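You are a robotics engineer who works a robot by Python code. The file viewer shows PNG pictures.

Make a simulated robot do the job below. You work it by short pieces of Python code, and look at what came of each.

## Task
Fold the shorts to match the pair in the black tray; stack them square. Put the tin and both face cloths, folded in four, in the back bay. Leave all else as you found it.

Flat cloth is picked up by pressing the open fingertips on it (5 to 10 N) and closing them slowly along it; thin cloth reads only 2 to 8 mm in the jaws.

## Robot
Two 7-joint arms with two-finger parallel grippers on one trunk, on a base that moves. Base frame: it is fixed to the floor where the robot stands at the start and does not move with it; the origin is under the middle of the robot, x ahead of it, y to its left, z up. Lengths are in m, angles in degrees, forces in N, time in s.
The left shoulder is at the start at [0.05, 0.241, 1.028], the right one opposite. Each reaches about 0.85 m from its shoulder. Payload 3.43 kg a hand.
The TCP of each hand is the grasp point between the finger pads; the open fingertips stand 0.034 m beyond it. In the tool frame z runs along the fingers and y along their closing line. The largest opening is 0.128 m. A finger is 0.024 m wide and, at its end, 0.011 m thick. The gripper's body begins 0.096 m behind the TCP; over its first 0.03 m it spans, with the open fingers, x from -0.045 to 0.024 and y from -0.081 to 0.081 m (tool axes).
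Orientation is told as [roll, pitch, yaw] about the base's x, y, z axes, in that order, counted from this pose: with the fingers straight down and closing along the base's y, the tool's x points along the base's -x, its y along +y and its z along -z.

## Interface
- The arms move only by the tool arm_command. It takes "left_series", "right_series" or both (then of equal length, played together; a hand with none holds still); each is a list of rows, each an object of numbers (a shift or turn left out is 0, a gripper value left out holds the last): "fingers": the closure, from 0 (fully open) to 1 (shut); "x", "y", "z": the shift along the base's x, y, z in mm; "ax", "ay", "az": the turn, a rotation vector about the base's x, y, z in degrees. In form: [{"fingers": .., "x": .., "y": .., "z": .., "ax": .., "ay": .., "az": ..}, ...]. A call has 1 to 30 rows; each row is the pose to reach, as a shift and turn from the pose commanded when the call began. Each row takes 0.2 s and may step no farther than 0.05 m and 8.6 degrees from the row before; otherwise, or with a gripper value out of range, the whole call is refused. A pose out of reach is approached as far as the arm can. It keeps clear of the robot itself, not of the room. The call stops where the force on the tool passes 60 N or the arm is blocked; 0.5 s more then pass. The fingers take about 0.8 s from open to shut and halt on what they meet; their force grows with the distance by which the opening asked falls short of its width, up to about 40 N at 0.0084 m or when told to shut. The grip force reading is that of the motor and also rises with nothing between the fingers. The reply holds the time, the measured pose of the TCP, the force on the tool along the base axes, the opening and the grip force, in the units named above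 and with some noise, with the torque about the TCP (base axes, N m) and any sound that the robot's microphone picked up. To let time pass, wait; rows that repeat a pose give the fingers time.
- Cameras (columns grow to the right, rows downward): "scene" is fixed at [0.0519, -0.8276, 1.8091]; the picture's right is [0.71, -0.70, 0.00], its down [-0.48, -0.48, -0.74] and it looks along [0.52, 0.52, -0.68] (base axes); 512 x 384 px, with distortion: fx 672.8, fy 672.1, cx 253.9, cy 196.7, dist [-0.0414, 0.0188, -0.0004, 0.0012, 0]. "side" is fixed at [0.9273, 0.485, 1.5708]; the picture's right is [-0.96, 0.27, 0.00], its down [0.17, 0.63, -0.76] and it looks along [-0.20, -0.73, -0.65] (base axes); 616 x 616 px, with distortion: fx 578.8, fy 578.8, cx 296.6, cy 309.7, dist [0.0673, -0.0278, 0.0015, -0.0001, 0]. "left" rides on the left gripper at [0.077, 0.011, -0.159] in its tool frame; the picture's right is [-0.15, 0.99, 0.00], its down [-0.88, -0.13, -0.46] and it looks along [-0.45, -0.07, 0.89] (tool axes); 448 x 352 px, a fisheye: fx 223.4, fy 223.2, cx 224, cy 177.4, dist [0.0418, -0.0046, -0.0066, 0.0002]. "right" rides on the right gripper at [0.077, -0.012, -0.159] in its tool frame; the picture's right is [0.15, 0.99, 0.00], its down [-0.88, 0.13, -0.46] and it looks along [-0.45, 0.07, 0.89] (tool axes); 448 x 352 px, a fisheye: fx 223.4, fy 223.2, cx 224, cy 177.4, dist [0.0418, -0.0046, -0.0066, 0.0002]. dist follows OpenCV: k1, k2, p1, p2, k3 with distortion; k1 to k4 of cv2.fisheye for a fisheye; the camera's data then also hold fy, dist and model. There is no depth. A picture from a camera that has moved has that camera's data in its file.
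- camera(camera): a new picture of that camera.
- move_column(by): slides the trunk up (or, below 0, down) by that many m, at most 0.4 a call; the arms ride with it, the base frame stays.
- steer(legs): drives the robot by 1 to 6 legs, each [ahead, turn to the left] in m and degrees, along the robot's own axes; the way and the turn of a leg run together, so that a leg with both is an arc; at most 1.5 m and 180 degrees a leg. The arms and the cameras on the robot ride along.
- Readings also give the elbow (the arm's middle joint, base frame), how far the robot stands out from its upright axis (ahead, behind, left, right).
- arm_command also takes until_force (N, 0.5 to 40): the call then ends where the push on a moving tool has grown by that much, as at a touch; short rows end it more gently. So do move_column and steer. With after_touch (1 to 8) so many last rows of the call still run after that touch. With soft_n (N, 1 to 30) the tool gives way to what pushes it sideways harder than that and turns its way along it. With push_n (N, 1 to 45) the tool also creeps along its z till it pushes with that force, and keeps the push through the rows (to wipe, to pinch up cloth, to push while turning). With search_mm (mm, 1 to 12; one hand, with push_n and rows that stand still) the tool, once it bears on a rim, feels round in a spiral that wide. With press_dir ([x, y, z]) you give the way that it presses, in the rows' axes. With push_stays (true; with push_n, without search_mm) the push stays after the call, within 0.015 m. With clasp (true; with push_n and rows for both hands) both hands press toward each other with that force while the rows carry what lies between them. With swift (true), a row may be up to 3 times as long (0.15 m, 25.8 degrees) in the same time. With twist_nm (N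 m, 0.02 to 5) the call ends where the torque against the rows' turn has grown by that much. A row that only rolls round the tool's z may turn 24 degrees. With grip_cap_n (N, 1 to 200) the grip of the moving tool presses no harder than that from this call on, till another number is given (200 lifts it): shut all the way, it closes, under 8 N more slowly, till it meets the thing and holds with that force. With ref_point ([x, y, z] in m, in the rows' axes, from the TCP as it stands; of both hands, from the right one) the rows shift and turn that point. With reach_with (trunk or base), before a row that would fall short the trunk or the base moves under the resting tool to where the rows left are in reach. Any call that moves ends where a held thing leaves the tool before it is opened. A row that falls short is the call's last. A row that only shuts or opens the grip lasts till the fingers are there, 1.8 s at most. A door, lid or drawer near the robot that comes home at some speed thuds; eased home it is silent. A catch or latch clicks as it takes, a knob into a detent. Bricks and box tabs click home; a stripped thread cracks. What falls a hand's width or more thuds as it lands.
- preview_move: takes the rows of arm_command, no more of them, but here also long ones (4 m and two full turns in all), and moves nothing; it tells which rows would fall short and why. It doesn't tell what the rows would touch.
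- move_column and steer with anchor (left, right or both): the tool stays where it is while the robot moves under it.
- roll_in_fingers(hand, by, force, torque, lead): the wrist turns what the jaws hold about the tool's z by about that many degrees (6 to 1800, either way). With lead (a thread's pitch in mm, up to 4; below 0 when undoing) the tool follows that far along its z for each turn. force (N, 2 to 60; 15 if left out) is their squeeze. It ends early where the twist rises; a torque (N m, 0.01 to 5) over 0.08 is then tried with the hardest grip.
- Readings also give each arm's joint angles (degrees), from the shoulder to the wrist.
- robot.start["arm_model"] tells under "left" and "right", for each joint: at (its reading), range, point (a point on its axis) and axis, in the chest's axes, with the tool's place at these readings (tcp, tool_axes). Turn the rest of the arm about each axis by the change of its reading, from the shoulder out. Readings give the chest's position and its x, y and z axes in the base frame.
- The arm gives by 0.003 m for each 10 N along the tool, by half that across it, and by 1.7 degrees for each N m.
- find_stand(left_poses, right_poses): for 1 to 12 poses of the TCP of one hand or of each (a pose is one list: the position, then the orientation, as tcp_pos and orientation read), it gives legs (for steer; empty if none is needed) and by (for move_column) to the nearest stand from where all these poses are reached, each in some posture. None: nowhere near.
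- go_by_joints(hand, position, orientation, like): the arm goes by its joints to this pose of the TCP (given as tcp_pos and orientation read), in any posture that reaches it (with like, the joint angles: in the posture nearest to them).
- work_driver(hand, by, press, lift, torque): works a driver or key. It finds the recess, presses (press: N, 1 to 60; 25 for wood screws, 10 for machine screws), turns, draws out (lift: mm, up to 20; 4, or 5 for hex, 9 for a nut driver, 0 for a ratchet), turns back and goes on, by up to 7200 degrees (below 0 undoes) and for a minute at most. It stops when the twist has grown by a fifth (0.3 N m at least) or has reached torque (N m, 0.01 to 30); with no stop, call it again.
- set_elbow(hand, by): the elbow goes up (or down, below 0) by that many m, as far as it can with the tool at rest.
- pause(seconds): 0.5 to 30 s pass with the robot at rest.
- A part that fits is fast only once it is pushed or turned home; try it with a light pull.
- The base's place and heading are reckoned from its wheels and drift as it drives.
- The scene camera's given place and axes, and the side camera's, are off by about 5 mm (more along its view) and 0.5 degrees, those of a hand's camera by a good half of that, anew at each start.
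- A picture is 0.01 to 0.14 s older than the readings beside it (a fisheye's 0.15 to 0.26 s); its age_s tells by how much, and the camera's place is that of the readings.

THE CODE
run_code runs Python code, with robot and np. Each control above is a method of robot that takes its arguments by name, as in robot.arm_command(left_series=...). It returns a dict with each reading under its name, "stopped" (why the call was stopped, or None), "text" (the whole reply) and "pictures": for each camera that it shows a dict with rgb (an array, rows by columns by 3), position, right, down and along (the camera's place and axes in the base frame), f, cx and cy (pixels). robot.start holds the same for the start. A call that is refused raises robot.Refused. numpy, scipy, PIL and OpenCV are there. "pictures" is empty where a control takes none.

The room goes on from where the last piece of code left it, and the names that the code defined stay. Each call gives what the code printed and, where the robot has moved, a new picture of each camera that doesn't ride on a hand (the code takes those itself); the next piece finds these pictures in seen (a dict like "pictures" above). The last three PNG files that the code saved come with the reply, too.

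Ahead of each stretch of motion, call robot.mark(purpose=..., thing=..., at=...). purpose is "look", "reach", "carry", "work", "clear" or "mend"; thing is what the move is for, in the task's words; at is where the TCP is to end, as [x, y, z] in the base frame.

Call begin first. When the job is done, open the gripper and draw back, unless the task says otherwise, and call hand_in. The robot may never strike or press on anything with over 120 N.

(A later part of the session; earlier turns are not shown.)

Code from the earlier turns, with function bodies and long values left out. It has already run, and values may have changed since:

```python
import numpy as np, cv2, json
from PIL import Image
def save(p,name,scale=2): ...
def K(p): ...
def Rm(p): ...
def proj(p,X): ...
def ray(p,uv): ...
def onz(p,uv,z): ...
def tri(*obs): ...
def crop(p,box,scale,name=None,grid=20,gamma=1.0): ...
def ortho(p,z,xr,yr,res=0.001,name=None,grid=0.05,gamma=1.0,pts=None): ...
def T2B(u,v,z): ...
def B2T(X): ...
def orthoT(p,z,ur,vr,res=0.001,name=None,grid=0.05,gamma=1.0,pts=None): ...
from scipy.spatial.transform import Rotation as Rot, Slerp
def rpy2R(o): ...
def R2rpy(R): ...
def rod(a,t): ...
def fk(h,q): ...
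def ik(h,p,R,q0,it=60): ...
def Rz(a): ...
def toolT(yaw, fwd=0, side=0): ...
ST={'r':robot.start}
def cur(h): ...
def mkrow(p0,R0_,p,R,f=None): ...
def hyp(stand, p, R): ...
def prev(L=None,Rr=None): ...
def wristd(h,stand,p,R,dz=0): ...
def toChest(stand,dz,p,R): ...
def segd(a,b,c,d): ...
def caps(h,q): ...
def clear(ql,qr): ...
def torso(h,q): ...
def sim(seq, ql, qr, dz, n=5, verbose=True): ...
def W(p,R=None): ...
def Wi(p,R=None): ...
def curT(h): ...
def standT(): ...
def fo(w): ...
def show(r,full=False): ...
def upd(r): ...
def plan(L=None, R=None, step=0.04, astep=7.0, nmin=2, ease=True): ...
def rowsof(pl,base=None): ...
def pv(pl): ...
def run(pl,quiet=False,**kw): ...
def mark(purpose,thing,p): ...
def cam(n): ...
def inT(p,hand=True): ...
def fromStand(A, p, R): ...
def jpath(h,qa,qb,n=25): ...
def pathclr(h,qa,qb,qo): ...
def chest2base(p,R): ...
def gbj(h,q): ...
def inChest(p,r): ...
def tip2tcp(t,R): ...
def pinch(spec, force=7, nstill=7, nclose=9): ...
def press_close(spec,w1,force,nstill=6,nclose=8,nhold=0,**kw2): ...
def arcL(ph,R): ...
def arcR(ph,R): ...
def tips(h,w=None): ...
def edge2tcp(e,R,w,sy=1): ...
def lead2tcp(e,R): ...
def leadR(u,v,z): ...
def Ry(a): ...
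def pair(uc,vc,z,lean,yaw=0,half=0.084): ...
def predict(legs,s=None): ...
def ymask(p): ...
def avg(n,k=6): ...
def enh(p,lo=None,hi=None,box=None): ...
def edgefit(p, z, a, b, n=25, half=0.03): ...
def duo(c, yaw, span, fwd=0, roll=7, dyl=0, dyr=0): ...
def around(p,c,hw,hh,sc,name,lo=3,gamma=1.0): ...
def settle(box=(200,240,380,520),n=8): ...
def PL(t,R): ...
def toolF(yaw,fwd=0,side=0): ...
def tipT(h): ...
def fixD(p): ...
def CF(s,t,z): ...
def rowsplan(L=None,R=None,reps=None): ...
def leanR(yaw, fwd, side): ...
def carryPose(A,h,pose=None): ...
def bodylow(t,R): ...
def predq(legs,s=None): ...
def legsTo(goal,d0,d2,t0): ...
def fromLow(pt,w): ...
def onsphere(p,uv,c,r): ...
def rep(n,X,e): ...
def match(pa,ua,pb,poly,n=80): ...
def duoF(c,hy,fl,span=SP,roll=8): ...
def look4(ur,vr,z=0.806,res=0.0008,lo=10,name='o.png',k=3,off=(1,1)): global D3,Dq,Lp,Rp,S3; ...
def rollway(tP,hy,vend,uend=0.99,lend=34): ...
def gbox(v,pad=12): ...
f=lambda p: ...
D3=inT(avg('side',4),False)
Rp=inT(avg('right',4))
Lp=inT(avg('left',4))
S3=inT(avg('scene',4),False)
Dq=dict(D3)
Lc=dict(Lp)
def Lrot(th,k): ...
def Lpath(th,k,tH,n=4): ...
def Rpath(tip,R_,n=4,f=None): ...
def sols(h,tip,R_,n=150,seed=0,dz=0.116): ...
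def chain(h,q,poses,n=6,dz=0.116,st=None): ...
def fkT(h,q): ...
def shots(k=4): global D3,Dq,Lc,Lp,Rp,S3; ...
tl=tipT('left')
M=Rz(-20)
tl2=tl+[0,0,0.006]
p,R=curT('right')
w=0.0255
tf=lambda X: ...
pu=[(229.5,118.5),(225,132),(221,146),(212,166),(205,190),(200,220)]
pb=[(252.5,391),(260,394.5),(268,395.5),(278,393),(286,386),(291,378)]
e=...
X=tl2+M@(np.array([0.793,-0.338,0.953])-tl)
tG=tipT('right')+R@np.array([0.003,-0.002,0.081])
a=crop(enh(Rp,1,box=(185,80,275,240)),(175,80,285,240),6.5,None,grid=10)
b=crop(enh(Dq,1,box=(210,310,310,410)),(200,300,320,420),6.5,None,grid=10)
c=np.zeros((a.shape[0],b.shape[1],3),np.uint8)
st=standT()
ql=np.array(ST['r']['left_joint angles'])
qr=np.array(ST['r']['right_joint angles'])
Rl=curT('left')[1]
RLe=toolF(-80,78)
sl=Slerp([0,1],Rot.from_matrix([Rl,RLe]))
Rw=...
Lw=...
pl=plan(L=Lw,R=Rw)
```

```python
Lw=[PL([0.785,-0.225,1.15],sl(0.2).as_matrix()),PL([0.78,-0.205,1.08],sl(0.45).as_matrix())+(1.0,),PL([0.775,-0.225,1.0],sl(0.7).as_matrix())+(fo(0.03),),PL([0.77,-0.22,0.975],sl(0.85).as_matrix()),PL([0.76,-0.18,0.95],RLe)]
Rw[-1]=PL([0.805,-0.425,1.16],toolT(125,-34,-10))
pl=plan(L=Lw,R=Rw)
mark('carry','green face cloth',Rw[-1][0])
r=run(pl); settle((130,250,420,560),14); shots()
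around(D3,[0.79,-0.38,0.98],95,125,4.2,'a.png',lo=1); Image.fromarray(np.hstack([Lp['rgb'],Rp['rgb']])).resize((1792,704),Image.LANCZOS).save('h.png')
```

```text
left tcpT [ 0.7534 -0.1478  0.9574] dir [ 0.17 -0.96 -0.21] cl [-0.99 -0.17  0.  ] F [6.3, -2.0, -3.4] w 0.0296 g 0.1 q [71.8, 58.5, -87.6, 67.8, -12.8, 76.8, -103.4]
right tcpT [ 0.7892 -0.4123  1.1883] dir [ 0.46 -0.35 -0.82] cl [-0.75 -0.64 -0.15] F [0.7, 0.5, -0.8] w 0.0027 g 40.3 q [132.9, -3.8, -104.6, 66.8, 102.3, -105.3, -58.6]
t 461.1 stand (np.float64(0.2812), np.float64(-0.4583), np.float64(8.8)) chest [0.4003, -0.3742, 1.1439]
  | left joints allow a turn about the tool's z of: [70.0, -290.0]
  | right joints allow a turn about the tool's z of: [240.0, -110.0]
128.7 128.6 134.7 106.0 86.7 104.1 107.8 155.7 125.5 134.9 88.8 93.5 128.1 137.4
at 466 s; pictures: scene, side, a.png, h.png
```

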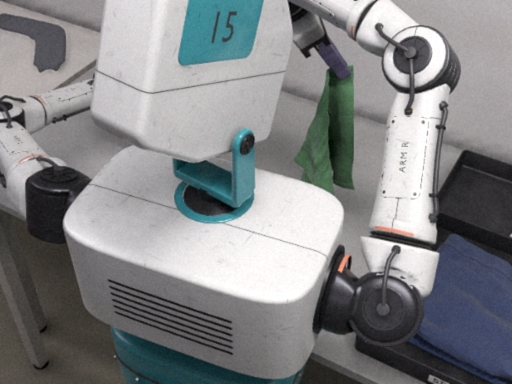

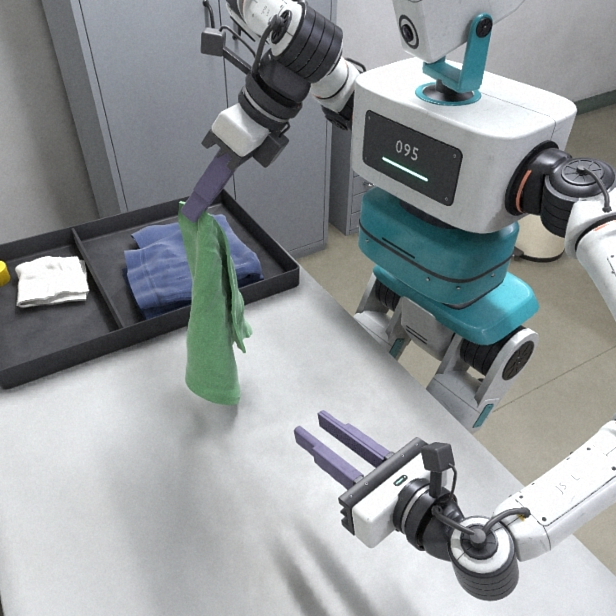

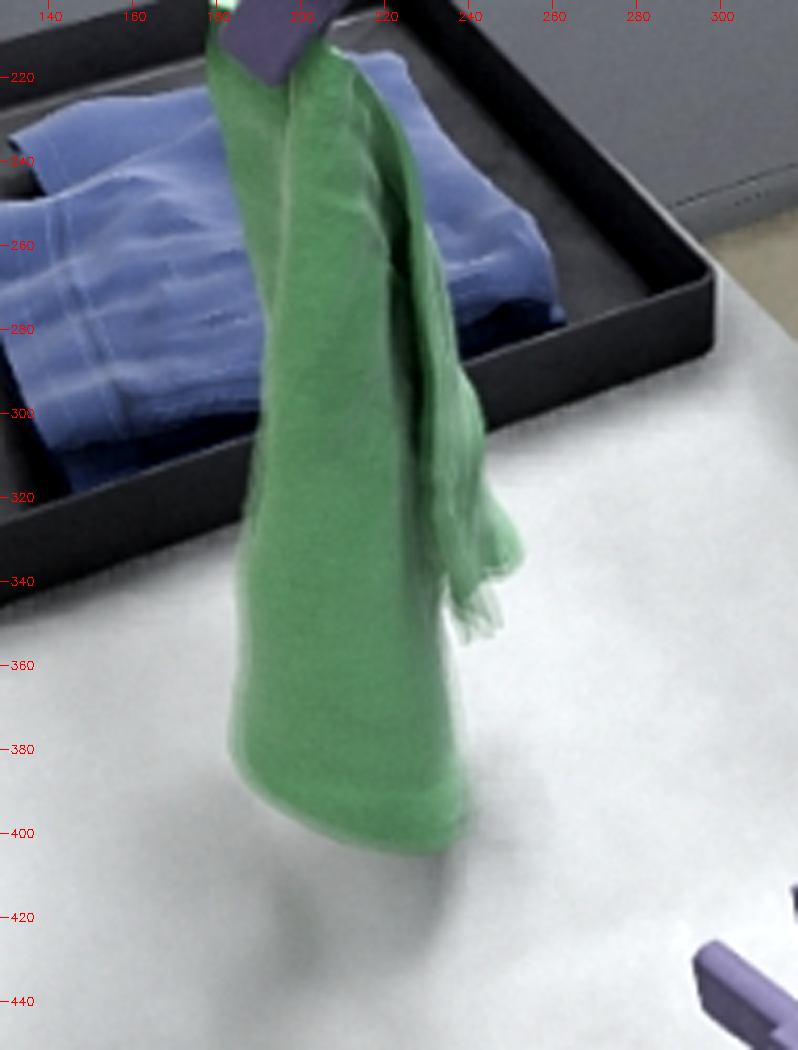

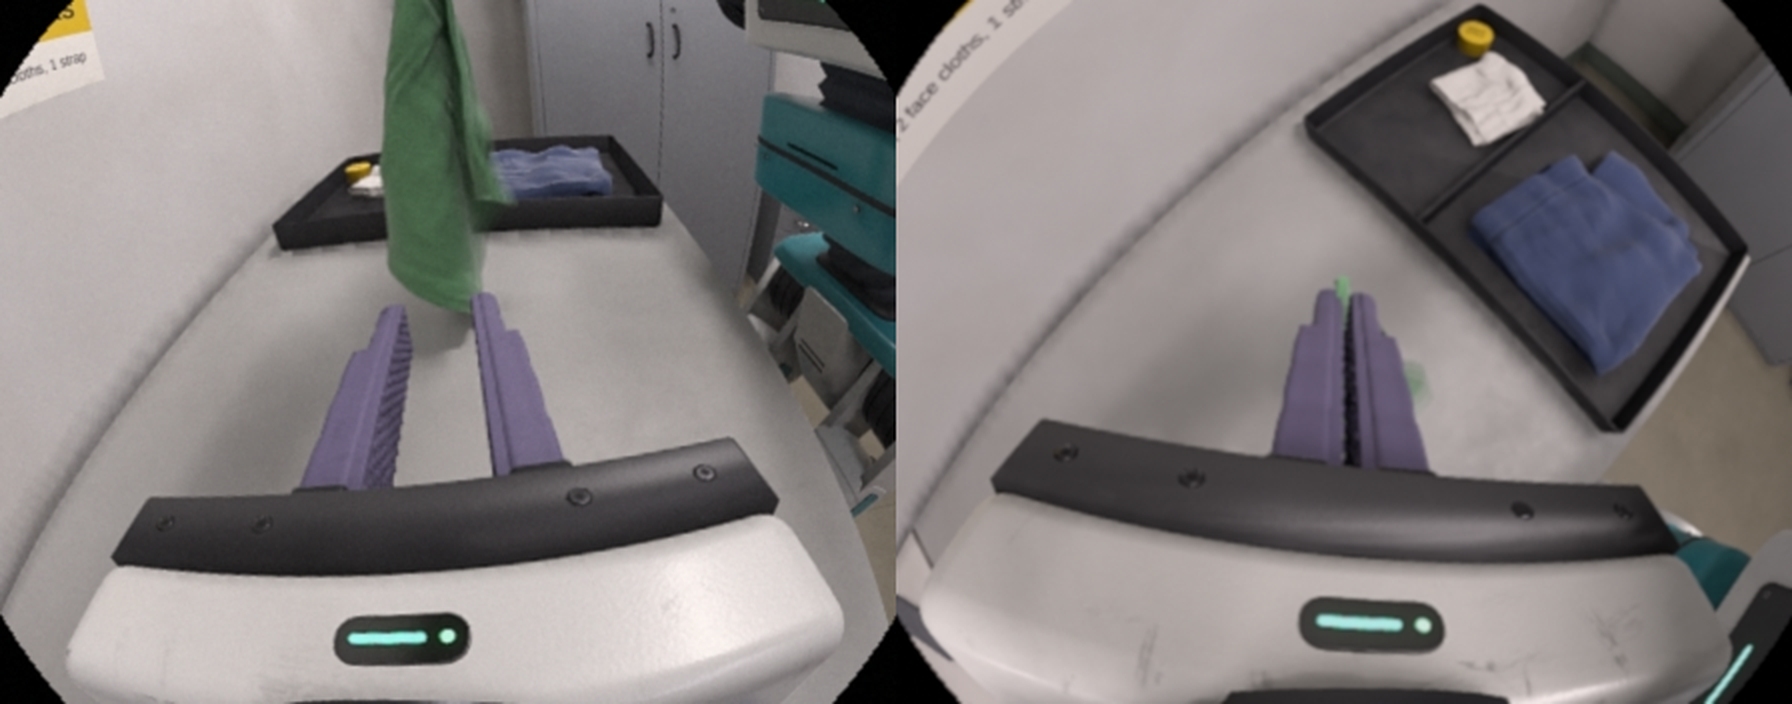

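```python
settle((130,250,290,460),30); shots()
a=crop(enh(Dq,1,box=(170,200,270,420)),(160,195,280,425),4.5,None,grid=10); b=crop(enh(Lp,1,box=(185,0,265,165)),(175,0,275,170),6.05,None,grid=10); c=crop(enh(S3,1,box=(285,60,365,200)),(285,55,365,215),6.4,None,grid=10)
def hs(*ims):
    H=max(i.shape[0] for i in ims); return np.hstack([np.pad(i,((0,H-i.shape[0]),(0,4),(0,0))) for i in ims])
Image.fromarray(hs(a,b,c)).save('a.png')
```

```text
3.7
at 467 s; pictures: a.png
```

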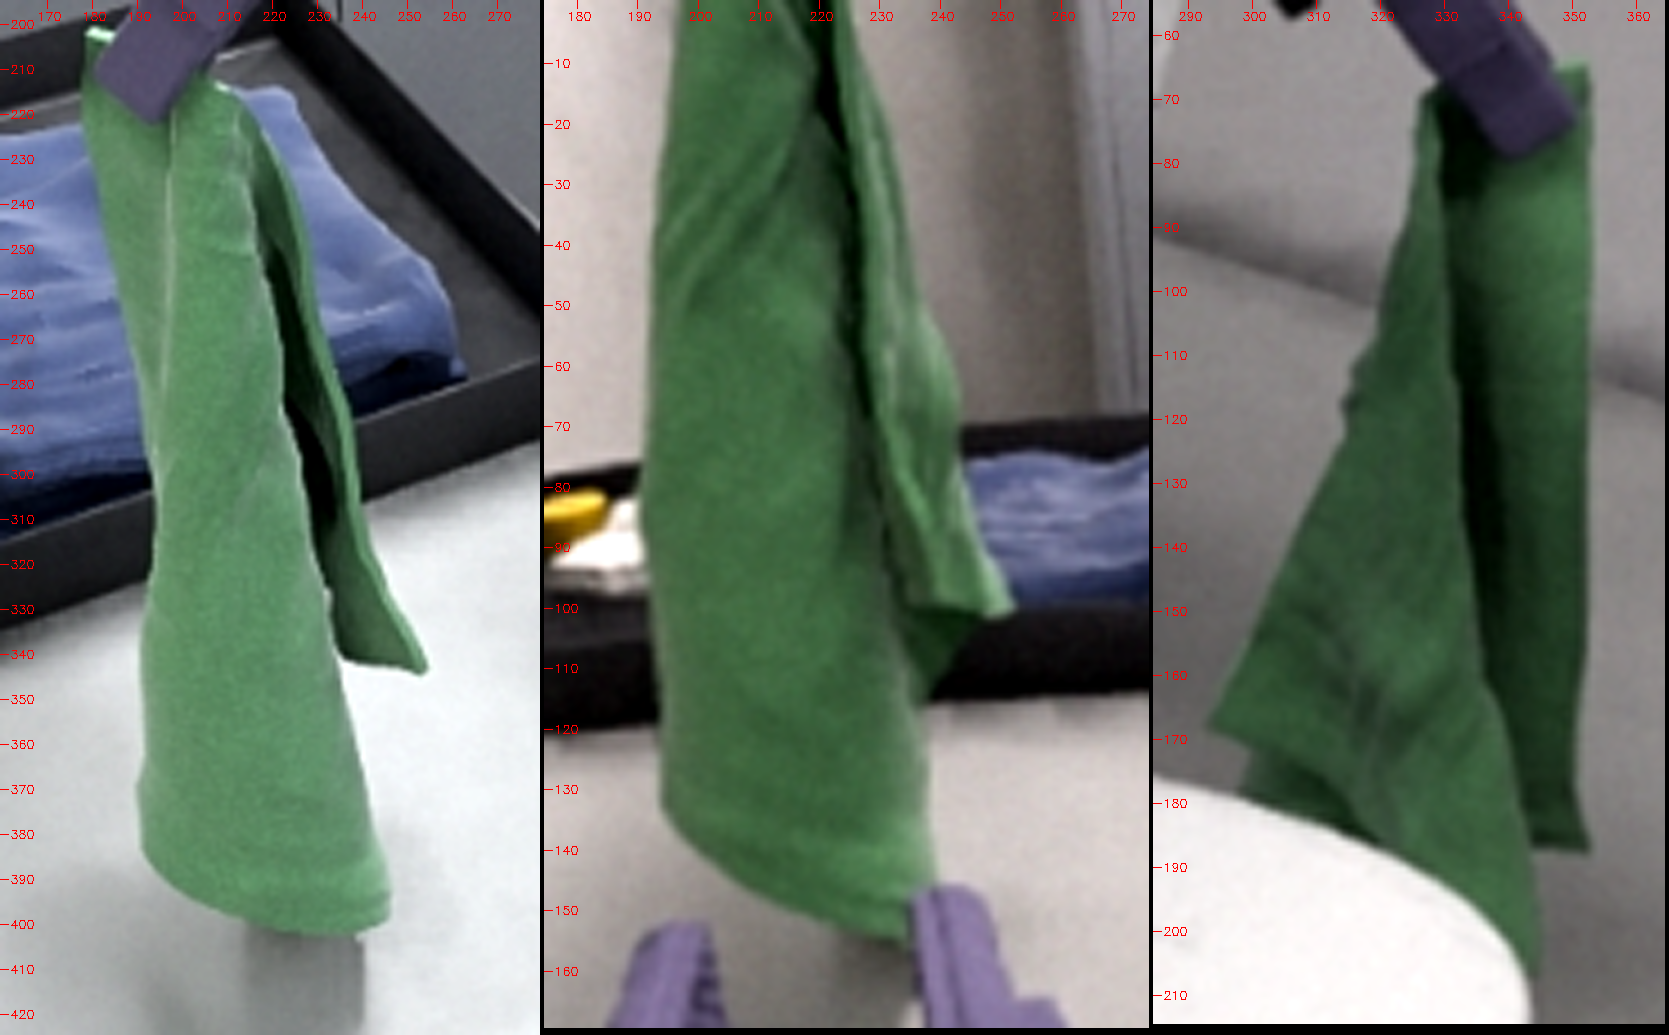

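```python
print('R tip',proj(S3,tipT('right')),proj(Dq,tipT('right')))
p,R=curT('left'); print('L tips side',[proj(Dq,p+R@[0,y,0.034]).round(1) for y in(0.0203,-0.0203)],'Lcam',[proj(Lp,p+R@[0.012,y,0.034]).round(1) for y in(0.0148,-0.0148)])
print(tri((Dq,(254.5,344)),(Lc,(252.5,100.5))),tri((Dq,(254.5,344)),(S3,(292.5,167.5))),tri((Lc,(252.5,100.5)),(S3,(292.5,167.5))))
pS=[(292.5,167.5),(300,171),(310,177),(320,184)]
for uv in [(249,342.5),(243,341.5),(236,340)]: print('bottom D-S',match(Dq,uv,S3,pS))
pL=[(252.5,100.5),(246,102),(242,107),(237,116)]
for uv in [(300,171),(310,177),(320,184)]: print('bottom S-L',match(S3,uv,Lc,pL))
pLu=[(252.5,100.5),(247,88),(244,75),(240,55),(233,30)]
for uv in [(298,156),(305,141),(313,123),(320,100)]: print('up S-L',match(S3,uv,Lc,pLu))
pDu=[(254.5,344),(247,328),(240,310),(237,288),(231,265)]
for uv in [(298,156),(305,141),(313,123),(320,100)]: print('up S-D',match(S3,uv,Dq,pDu))
a=crop(enh(Lp,1,box=(215,50,265,130)),(215,50,270,130),11,None,grid=10); b=crop(enh(Dq,1,box=(220,290,265,360)),(220,285,270,365),11,None,grid=10)
Image.fromarray(hs(a,b)).save('a.png')
```

```text
R tip [[341.53242437  74.88563151]] [[188.50505518 214.15374997]]
L tips side [array([[320.2, 416.6]]), array([[297.3, 432.4]])] Lcam [array([[238.8, 142.4]]), array([[206.6, 146.9]])]
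(array([ 0.73983469, -0.37252124,  0.93607839]), [0.0056, 0.0056]) (array([ 0.75404002, -0.35764282,  0.95115739]), [0.0037, 0.0037]) (array([ 0.74237573, -0.36120765,  0.95142272]), [0.0106, 0.0106])
bottom D-S (array([ 0.75788673, -0.36117891,  0.95104977]), (np.float64(0.0001), array([293., 168.])))
bottom D-S (array([ 0.76248089, -0.37378735,  0.94503826]), (np.float64(0.0), array([300., 171.])))
bottom D-S (array([ 0.76682175, -0.39146904,  0.93585775]), (np.float64(0.0001), array([309., 176.])))
bottom S-L (array([ 0.75257568, -0.37440771,  0.94302976]), (np.float64(0.0084), array([246., 102.])))
bottom S-L (array([ 0.75431773, -0.39605975,  0.93545779]), (np.float64(0.0085), array([246., 102.])))
bottom S-L (array([ 0.75553664, -0.41847308,  0.9269916 ]), (np.float64(0.0078), array([246., 102.])))
up S-L (array([ 0.74640786, -0.3756859 ,  0.99543078]), (np.float64(0.0002), array([243.,  68.])))
up S-L (array([ 0.75168944, -0.38578236,  1.03177276]), (np.float64(0.0002), array([237.,  45.])))
up S-L (array([ 0.76049935, -0.39380806,  1.06240785]), (np.float64(0.0074), array([233.,  30.])))
up S-L (array([ 0.77322434, -0.39380024,  1.08038276]), (np.float64(0.0294), array([233.,  30.])))
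up S-D (array([ 0.75813377, -0.37006921,  0.98476223]), (np.float64(0.0001), array([245., 323.])))
up S-D (array([ 0.76049923, -0.3819048 ,  1.02468114]), (np.float64(0.0002), array([238., 299.])))
up S-D (array([ 0.76120589, -0.3952127 ,  1.07124201]), (np.float64(0.0), array([232., 269.])))
up S-D (array([ 0.77857456, -0.38535338,  1.09992309]), (np.float64(0.0139), array([231., 265.])))
at 467 s; pictures: a.png
```

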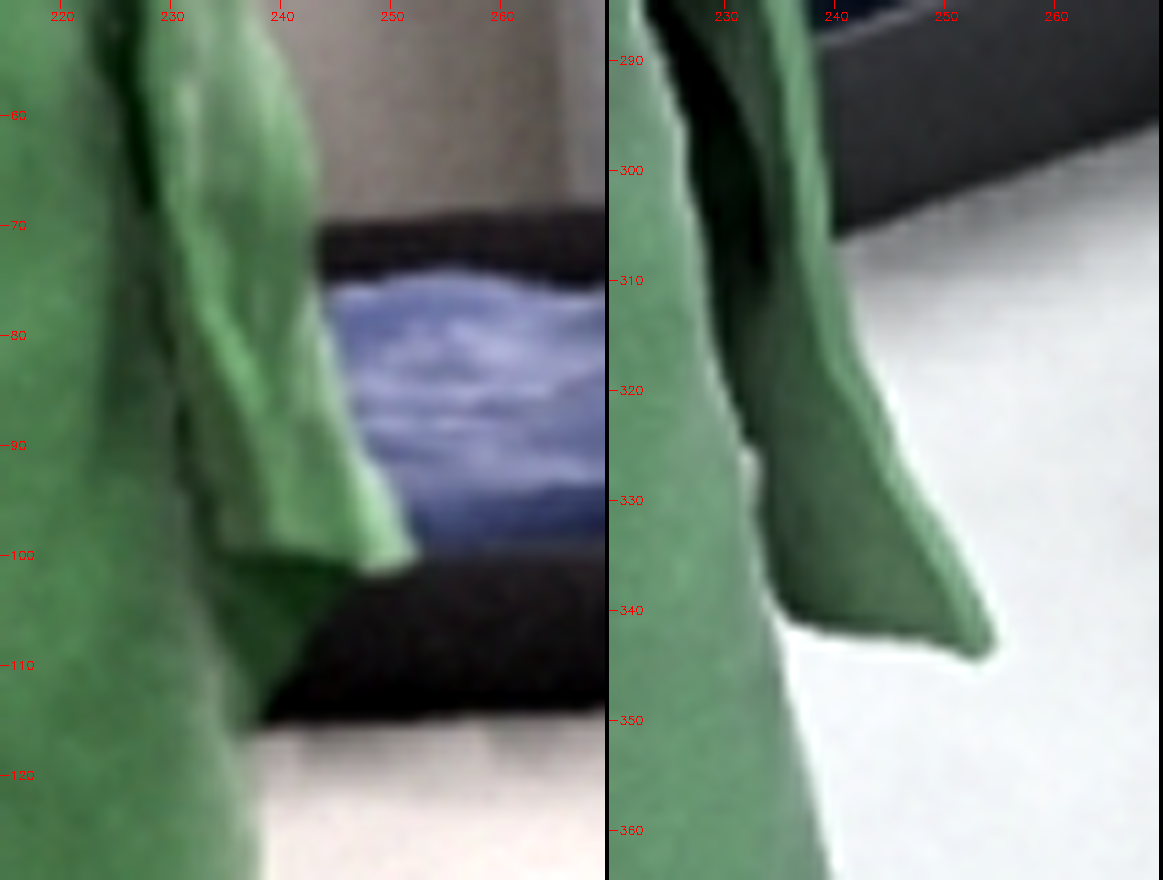

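```python
print(tri((Dq,(254,344)),(Lc,(239,99.5))),tri((Dq,(254,344)),(S3,(292.5,167.5)),(Lc,(239,99.5))),tri((Lc,(239,99.5)),(S3,(292.5,167.5))))
pD=[(254,344),(248,342.7),(241,342),(235,340)]
for uv in [(243,100),(248,101),(252.5,100.5)]: print('bottom L-D',match(Lc,uv,Dq,pD),' L-S',match(Lc,uv,S3,[(292.5,167.5),(300,171),(310,177),(320,184),(330,192)]))
pDu=[(253,343),(247,331),(240,318),(237,300),(235,285),(231,265)]
for uv in [(238.5,92),(235,82),(231,70),(228.5,55)]: print('up L-D',match(Lc,uv,Dq,pDu),' L-S',match(Lc,uv,S3,[(292.5,167.5),(298,156),(305,141),(313,123),(320,100)]))
# main sheet's near fold
for uv in [(233,105),(237,125),(239,145)]: print('main',match(Lc,uv,Dq,[(226,295),(232,328),(238,358),(244,385),(246,398)]))
```

```text
(array([ 0.75426371, -0.3534581 ,  0.95056905]), [0.0017, 0.0017]) (array([ 0.75528622, -0.35737381,  0.94969907]), [0.0035, 0.0036, 0.0017]) (array([ 0.7574497 , -0.35869254,  0.94901873]), [0.0019, 0.0019])
bottom L-D (array([ 0.75016484, -0.35970654,  0.94576053]), (np.float64(0.0003), array([254., 344.])))  L-S (array([ 0.75914243, -0.44220187,  0.91968184]), (np.float64(0.0027), array([330., 192.])))
bottom L-D (array([ 0.74476754, -0.36804361,  0.93900064]), (np.float64(0.0027), array([254., 344.])))  L-S (array([ 0.75258026, -0.44268693,  0.9199836 ]), (np.float64(0.0071), array([330., 192.])))
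bottom L-D (array([ 0.74006644, -0.37356573,  0.93557411]), (np.float64(0.0058), array([254., 344.])))  L-S (array([ 0.74582438, -0.44381589,  0.92235058]), (np.float64(0.0102), array([330., 192.])))
up L-D (array([ 0.7555885 , -0.35926167,  0.96024307]), (np.float64(0.0001), array([251., 338.])))  L-S (array([ 0.75627466, -0.36237467,  0.959538  ]), (np.float64(0.0004), array([294., 165.])))
up L-D (array([ 0.75971237, -0.36349378,  0.97608968]), (np.float64(0.0001), array([246., 330.])))  L-S (array([ 0.76038272, -0.3665882 ,  0.97545978]), (np.float64(0.0003), array([297., 158.])))
up L-D (array([ 0.76459775, -0.37123315,  0.99455052]), (np.float64(0.0001), array([241., 319.])))  L-S (array([ 0.76451175, -0.37154326,  0.9941879 ]), (np.float64(0.0003), array([300., 151.])))
up L-D (array([ 0.76576145, -0.37424035,  1.01869201]), (np.float64(0.0002), array([238., 306.])))  L-S (array([ 0.76638124, -0.37847596,  1.01798315]), (np.float64(0.0001), array([305., 142.])))
main (array([ 0.77058872, -0.3860876 ,  0.92896711]), (np.float64(0.0001), array([236., 346.])))
main (array([ 0.76756139, -0.38533893,  0.88969647]), (np.float64(0.0001), array([239., 363.])))
main (array([ 0.7668945 , -0.37540231,  0.85235438]), (np.float64(0.0001), array([243., 382.])))
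at 467 s; pictures: none, as the robot has not moved
```

```python
RLg=toolF(-79,68); dL=RLg[:,2]; tG=np.array([0.754,-0.387,0.959])
mark('reach','green face cloth corner',tip2tcp(tG,RLg))
pl=plan(L=[PL(tG-dL*0.062+[0.005,0,0],RLg)+(fo(0.024),)],step=0.03); print(pv(pl))
r=run(pl,grip_cap_n=200); settle((130,250,290,460),6); shots()
a=crop(enh(Lp,1,box=(185,40,265,200)),(170,40,280,200),6.5,None,grid=10); b=crop(enh(Dq,1,box=(200,290,290,380)),(205,280,305,390),7,None,grid=10); c=crop(enh(S3,1,box=(265,120,345,200)),(260,110,330,200),6,None,grid=10)
Image.fromarray(hs(a,b,c)).save('a.png')
p,R=curT('left'); w=ST['r']['left_width']; print('side',[proj(Dq,p+R@[0,y,0.034]).round(1) for y in(w/2+.0055,-w/2-.0055)],'Lcam',[proj(Lc,p+R@[0.012,y,0.034]).round(1) for y in(w/2,-w/2)],'scene',[proj(S3,p+R@[0,y,0.034]).round(1) for y in(w/2+.0055,-w/2-.0055)])
```

```text
every row is in reach
left tcpT [ 0.7421 -0.2993  0.9948] dir [ 0.18 -0.91 -0.37] cl [-0.98 -0.19 -0.01] F [5.2, -1.4, -3.1] w 0.0236 g 0.1 q [86.7, 57.0, -96.4, 98.7, -25.2, 45.7, -81.1]
right tcpT [ 0.7891 -0.4123  1.1886] dir [ 0.46 -0.35 -0.82] cl [-0.75 -0.64 -0.15] F [1.3, -1.1, -0.9] w 0.0027 g 39.7 q [133.1, -3.8, -104.6, 66.5, 102.4, -105.5, -58.8]
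t 468.9 stand (np.float64(0.2812), np.float64(-0.4583), np.float64(8.8)) chest [0.4002, -0.3743, 1.1423]
  | left joints allow a turn about the tool's z of: [110.0, -290.0]
21.1 56.8 70.9 63.6 52.6 13.3 
side [array([[272.2, 332.4]]), array([[254. , 342.9]])] Lcam [array([[232.6, 146.9]]), array([[206.9, 150.4]])] scene [array([[274.9, 158.5]]), array([[280.3, 148. ]])]
at 471 s; pictures: scene, side, a.png
```

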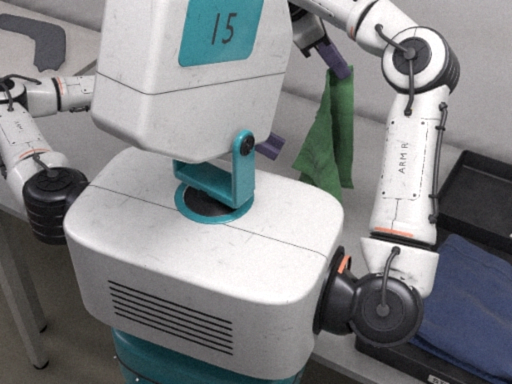

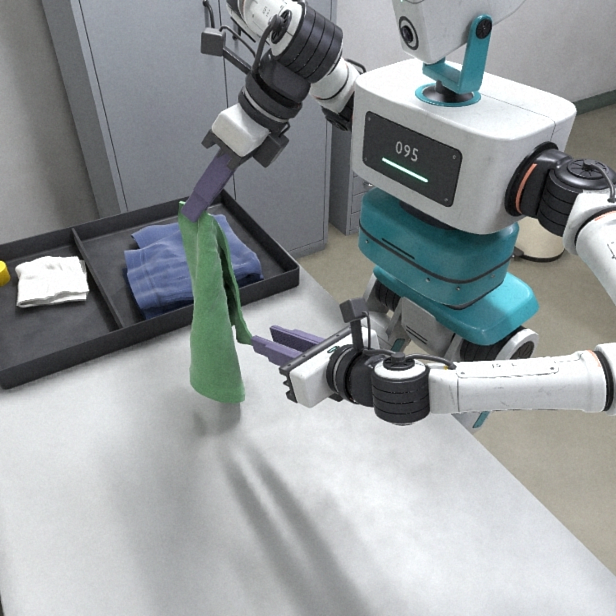

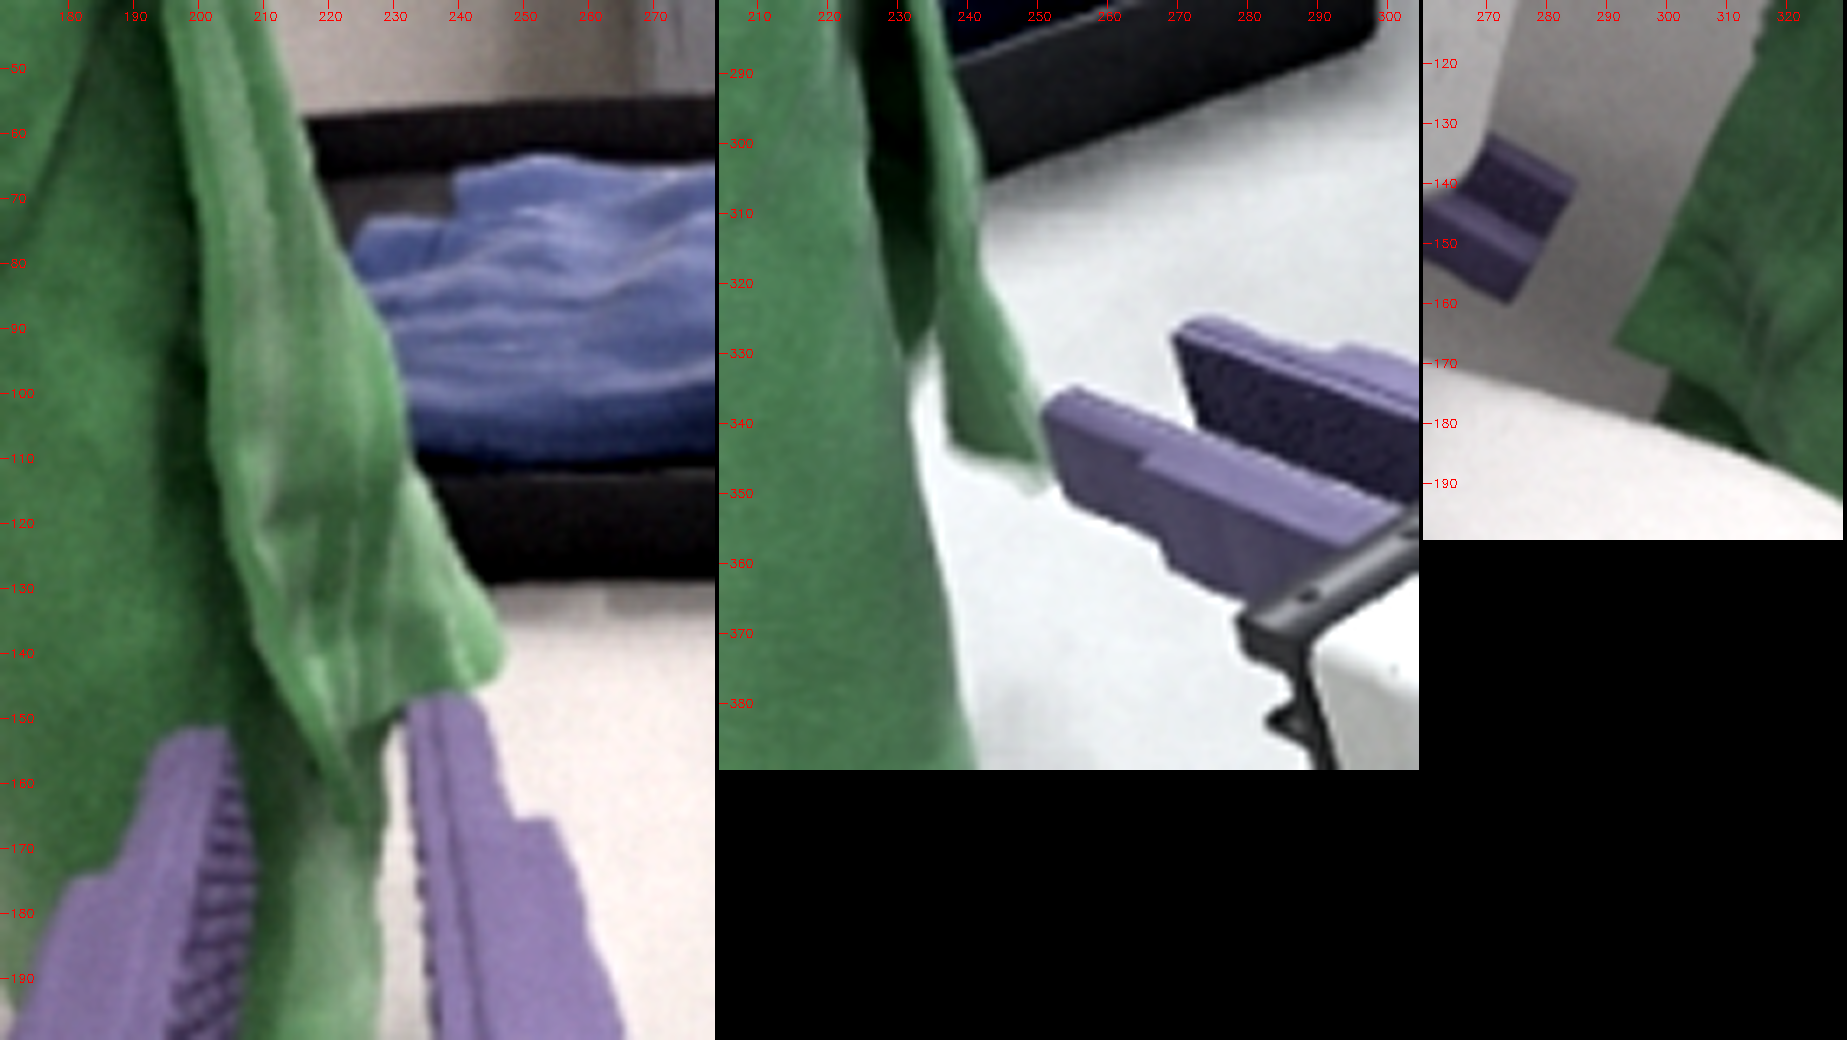

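```python
settle((130,250,290,460),20); shots()
a=crop(enh(Lp,1,box=(185,40,265,200)),(180,80,270,190),9,None,grid=10); b=crop(enh(Dq,1,box=(200,290,290,380)),(215,290,285,370),9,None,grid=10); c=crop(enh(S3,1,box=(265,120,345,200)),(265,125,320,190),7,None,grid=10)
Image.fromarray(hs(a,b,c)).save('a.png')
```

```text
3.3
at 471 s; pictures: a.png
```

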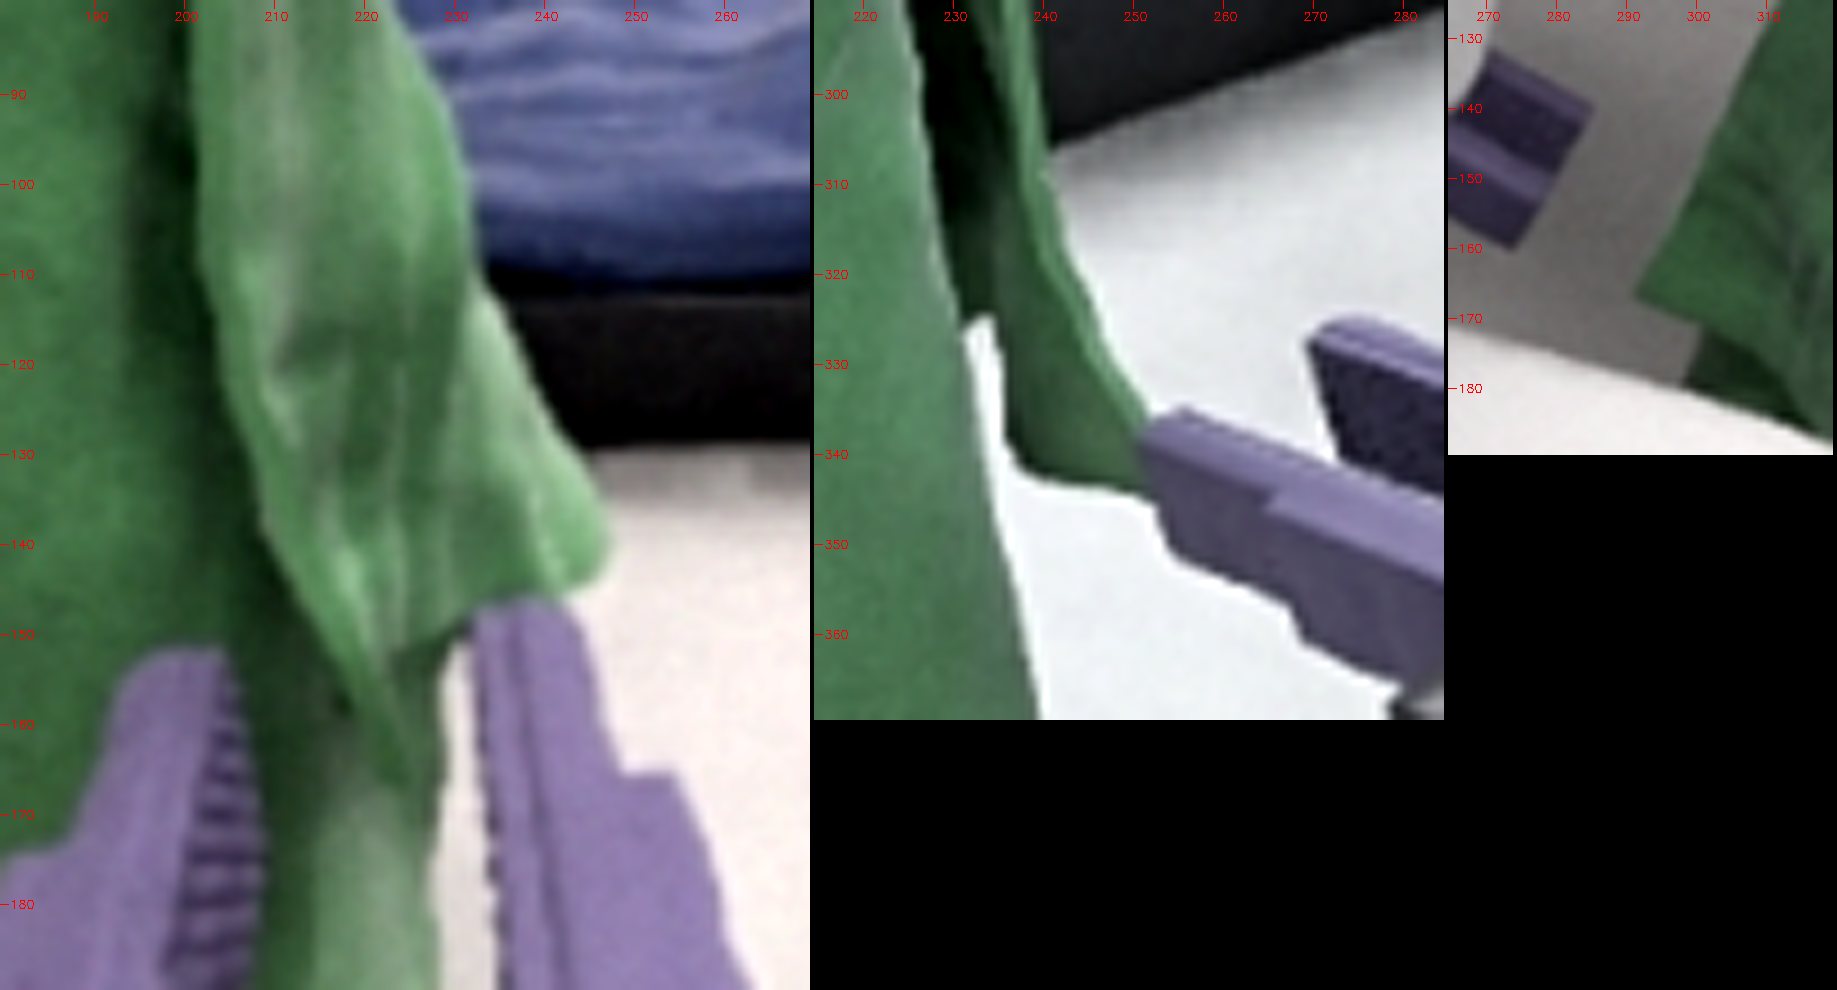

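```python
p,R=curT('left'); tf=lambda X:(R.T@(X-p)-[0,0,0.034]).round(4)
Sq=dict(S3); Sq['cx']=S3['cx']+1.5; Sq['cy']=S3['cy']-3.5   # fingertips in the scene picture sit this far off the told pose
Lq=dict(Lc); Lq['cx']=Lc['cx']-1.5
X,e=tri((Lq,(224,167)),(Sq,(291.5,167))); print('C1',X.round(4),e,tf(X),proj(Dq,X))
X,e=tri((Lq,(224,167)),(Dq,(254.5,346))); print('C1',X.round(4),e,tf(X))
pS=[(291.5,167),(298,156),(305,141),(313,123)]
for uv in [(219,156),(214,146),(209,133),(205,115)]:
    X,e=match(Lq,uv,Sq,pS); X2,e2=match(Lq,uv,Dq,[(253,343),(247,331),(240,318),(237,300),(235,285)]); print('up',tf(X),e[0],tf(X2),e2[0])
for uv in [(223,152),(230,149)]:
    X,e=match(Lq,uv,Sq,[(291.5,167),(300,171),(310,177),(320,184)]); print('bottom',tf(X),e[0])
```

```text
C1 [ 0.7526 -0.3569  0.9461] [0.0, 0.0] [-0.0234  0.0012  0.0384] [[253.53156048 345.28241113]]
C1 [ 0.7522 -0.3548  0.9472] [0.0008, 0.0008] [-0.0232  0.0011  0.0361]
up [-0.0097 -0.0023  0.0385] 0.0002 [-0.008  -0.0022  0.0343] 0.0
up [ 0.0028 -0.0062  0.0384] 0.0001 [ 0.0051 -0.0056  0.0317] 0.0002
up [ 0.0183 -0.009   0.0372] 0.0001 [ 0.0198 -0.0085  0.0313] 0.0
up [ 0.0382 -0.0098  0.0354] 0.0001 [ 0.0388 -0.0096  0.0314] 0.0002
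bottom [-0.0259  0.0005  0.0962] 0.0
bottom [-0.0137  0.0106  0.0691] 0.0
at 471 s; pictures: none, as the robot has not moved
```

```python
tG=tipT('left')+R@np.array([-0.004,-0.0018,0.059])
mark('reach','green face cloth corner',tip2tcp(tG,R))
pl=plan(L=[PL(tG,R)],step=0.016); pl['left']+= [pl['left'][-1][:2]+(1.0,)]*3
r=run(pl); shots(3)
a=crop(enh(Lp,1,box=(185,40,265,200)),(170,60,280,200),7,None,grid=10); b=crop(enh(Dq,1,box=(200,290,290,380)),(205,290,285,380),8,None,grid=10); c=crop(enh(S3,1,box=(265,120,345,200)),(270,125,330,190),7,None,grid=10)
Image.fromarray(hs(a,b,c)).save('a.png')
print(np.linalg.norm(tipT('left')-tipT('right')))
```

```text
left tcpT [ 0.7544 -0.3511  0.9691] dir [ 0.18 -0.91 -0.37] cl [-0.98 -0.19 -0.01] F [5.5, -2.1, -1.8] w 0.0027 g 40.1 q [83.5, 49.3, -96.7, 97.8, -27.3, 38.3, -80.2]
right tcpT [ 0.7892 -0.4123  1.1884] dir [ 0.46 -0.35 -0.82] cl [-0.75 -0.64 -0.15] F [1.5, -1.1, -0.9] w 0.0027 g 39.7 q [133.0, -3.8, -104.6, 66.5, 102.4, -105.5, -58.8]
t 473.5 stand (np.float64(0.2812), np.float64(-0.4583), np.float64(8.8)) chest [0.4003, -0.3743, 1.1423]
  | left joints allow a turn about the tool's z of: [110.0, -300.0]
0.21300543382526904
at 474 s; pictures: scene, side, a.png
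```

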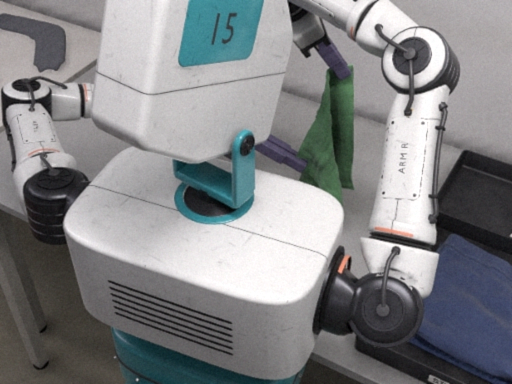

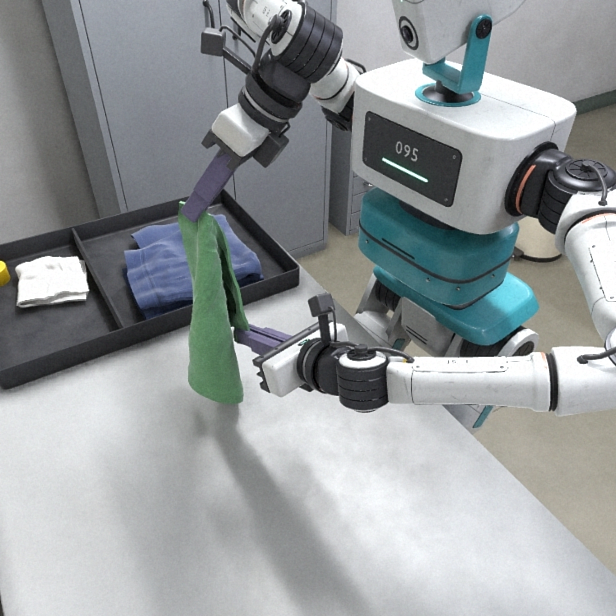

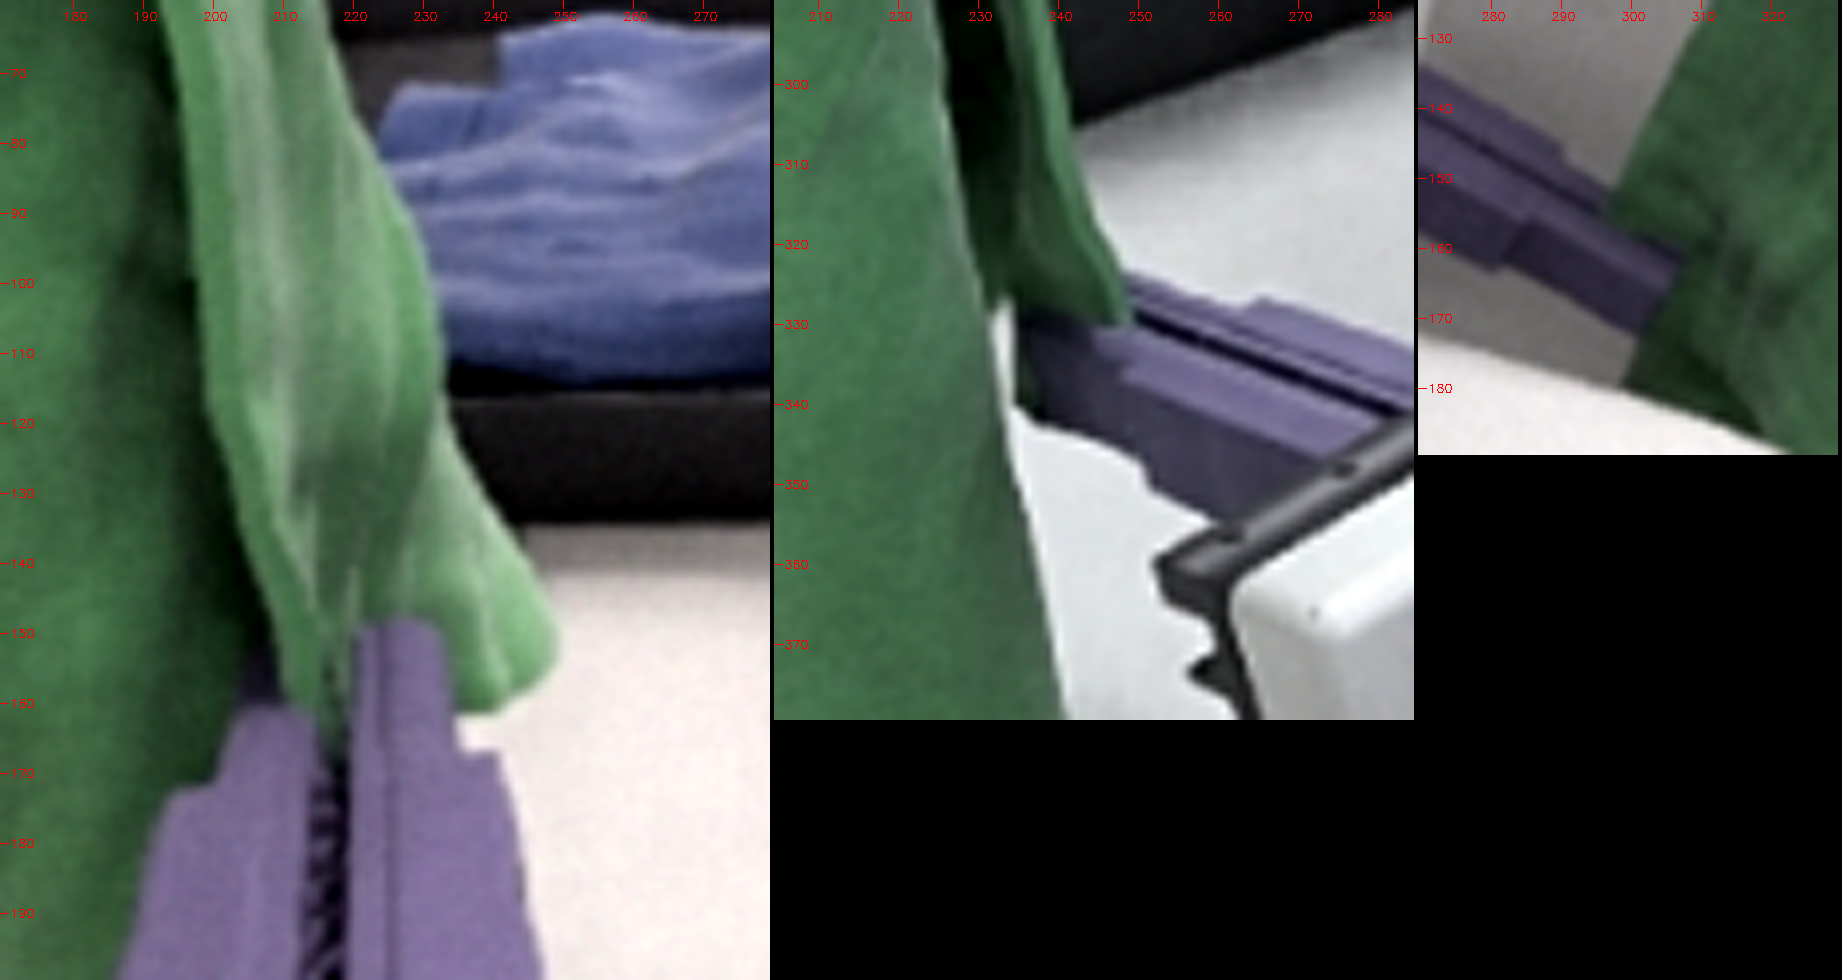

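```python
def duoG(c,hy,fl,span,rl=3,rr=-8):
    M=Rz(hy); c=np.asarray(c,float); return PL(c+M@[0,span/2,0],toolF(-90+hy,rl,fl)),PL(c-M@[0,span/2,0],toolT(90+hy,rr,-fl))
st=standT(); ql=np.array(ST['r']['left_joint angles']); qr=np.array(ST['r']['right_joint angles'])
c0=np.array([0.765,-0.39,1.105]); Le,Re=duoG(c0,10,20,0.236)
sl=Slerp([0,1],Rot.from_matrix([curT('left')[1],Le[1]])); sr=Slerp([0,1],Rot.from_matrix([curT('right')[1],Re[1]]))
Lw=[PL([0.745,-0.33,1.0],sl(0.3).as_matrix()),PL([0.742,-0.285,1.06],sl(0.7).as_matrix()),Le]
Rw=[PL([0.80,-0.455,1.155],sr(0.35).as_matrix()),PL([0.792,-0.487,1.13],sr(0.75).as_matrix()),Re]
print([np.linalg.norm((a[0]+0.034*a[1][:,2])-(b[0]+0.034*b[1][:,2])).round(3) for a,b in zip(Lw,Rw)])
e1_=Rz(10)@[1,0,0]
fw=[(0.028,1.072,23),(0.065,1.032,25),(0.115,0.985,28),(0.175,0.942,32),(0.25,0.907,36),(0.30,0.90,40)]
seq=[(st,curT('left'),curT('right'))]+[(st,a[:2],b[:2]) for a,b in zip(Lw,Rw)]+[(st,)+duoG(np.r_[(c0+e1_*s)[:2],z],10,fl,0.243) for s,z,fl in fw]+[(st,)+duoG(np.r_[(c0+e1_*s)[:2],z],10,fl,0.243) for s,z,fl in [(0.22,0.903,38),(0.10,0.823,47)]]
sim(seq,ql,qr,0.116,n=4)
pl=plan(L=Lw,R=Rw,step=0.03,astep=5.5); print(len(pl['left']),pv(pl))
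```

```text
[np.float64(0.207), np.float64(0.22), np.float64(0.236)]
L [ 83.  49. -97.  97. -27.  38. -80.] 0.000 0.222 | R [ 133.   -4. -105.   66.  102. -105.  -59.] 0.000 0.118 | clr (np.float64(0.143), 4, 3)
L [ 111.   53. -111.  107.  -46.   42.  -54.] 0.000 0.205 | R [ 133.    6. -103.   76.  105. -102.  -48.] 0.000 0.143 | clr (np.float64(0.126), 4, 3)
L [ 135.   43. -118.  107.  -58.   59.  -33.] 0.000 0.192 | R [ 133.   18. -103.   88.  106.  -96.  -35.] 0.000 0.163 | clr (np.float64(0.098), 4, 2)
L [ 144.   28. -119.  100.  -61.   73.  -27.] 0.000 0.166 | R [ 132.   26. -103.   97.  106.  -91.  -26.] 0.000 0.168 | clr (np.float64(0.061), 4, 2)
L [ 141.   28. -122.  102.  -67.   67.  -25.] 0.000 0.168 | R [ 128.   27. -106.   99.  100.  -86.  -25.] 0.000 0.172 | clr (np.float64(0.062), 4, 2)
L [ 136.   26. -125.  100.  -73.   60.  -24.] 0.000 0.176 | R [ 123.   25. -109.   96.   93.  -80.  -25.] 0.000 0.182 | clr (np.float64(0.068), 4, 2)
L [ 128.   22. -129.   94.  -80.   53.  -23.] 0.000 0.188 | R [ 117.   22. -113.   90.   86.  -72.  -26.] 0.000 0.197 | clr (np.float64(0.068), 4, 2)
L [ 120.   18. -132.   83.  -86.   46.  -23.] 0.000 0.193 | R [ 110.   18. -116.   79.   79.  -64.  -28.] 0.000 0.204 | clr (np.float64(0.069), 4, 2)
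L [ 108.   12. -131.   64.  -86.   41.  -31.] 0.000 0.192 | R [ 101.   11. -116.   59.   77.  -56.  -36.] 0.000 0.194 | clr (np.float64(0.07), 4, 2)
L [ 101.    7. -129.   47.  -84.   39.  -39.] 0.000 0.187 | R [  95.    4. -115.   40.   78.  -50.  -45.] 0.000 0.181 | clr (np.float64(0.071), 4, 2)
L [ 114.   13. -136.   77.  -95.   38.  -16.] 0.000 0.19 | R [ 104.   15. -119.   72.   71.  -56.  -25.] 0.000 0.203 | clr (np.float64(0.071), 4, 2)
L [ 109.   17. -142.  110. -148.   53.   40.] 0.000 0.173 | R [ 100.   22. -129.  107.   35.  -66.   17.] 0.000 0.175 | clr (np.float64(0.071), 4, 2)
15 every row is in reach
at 474 s; pictures: scene, side
```

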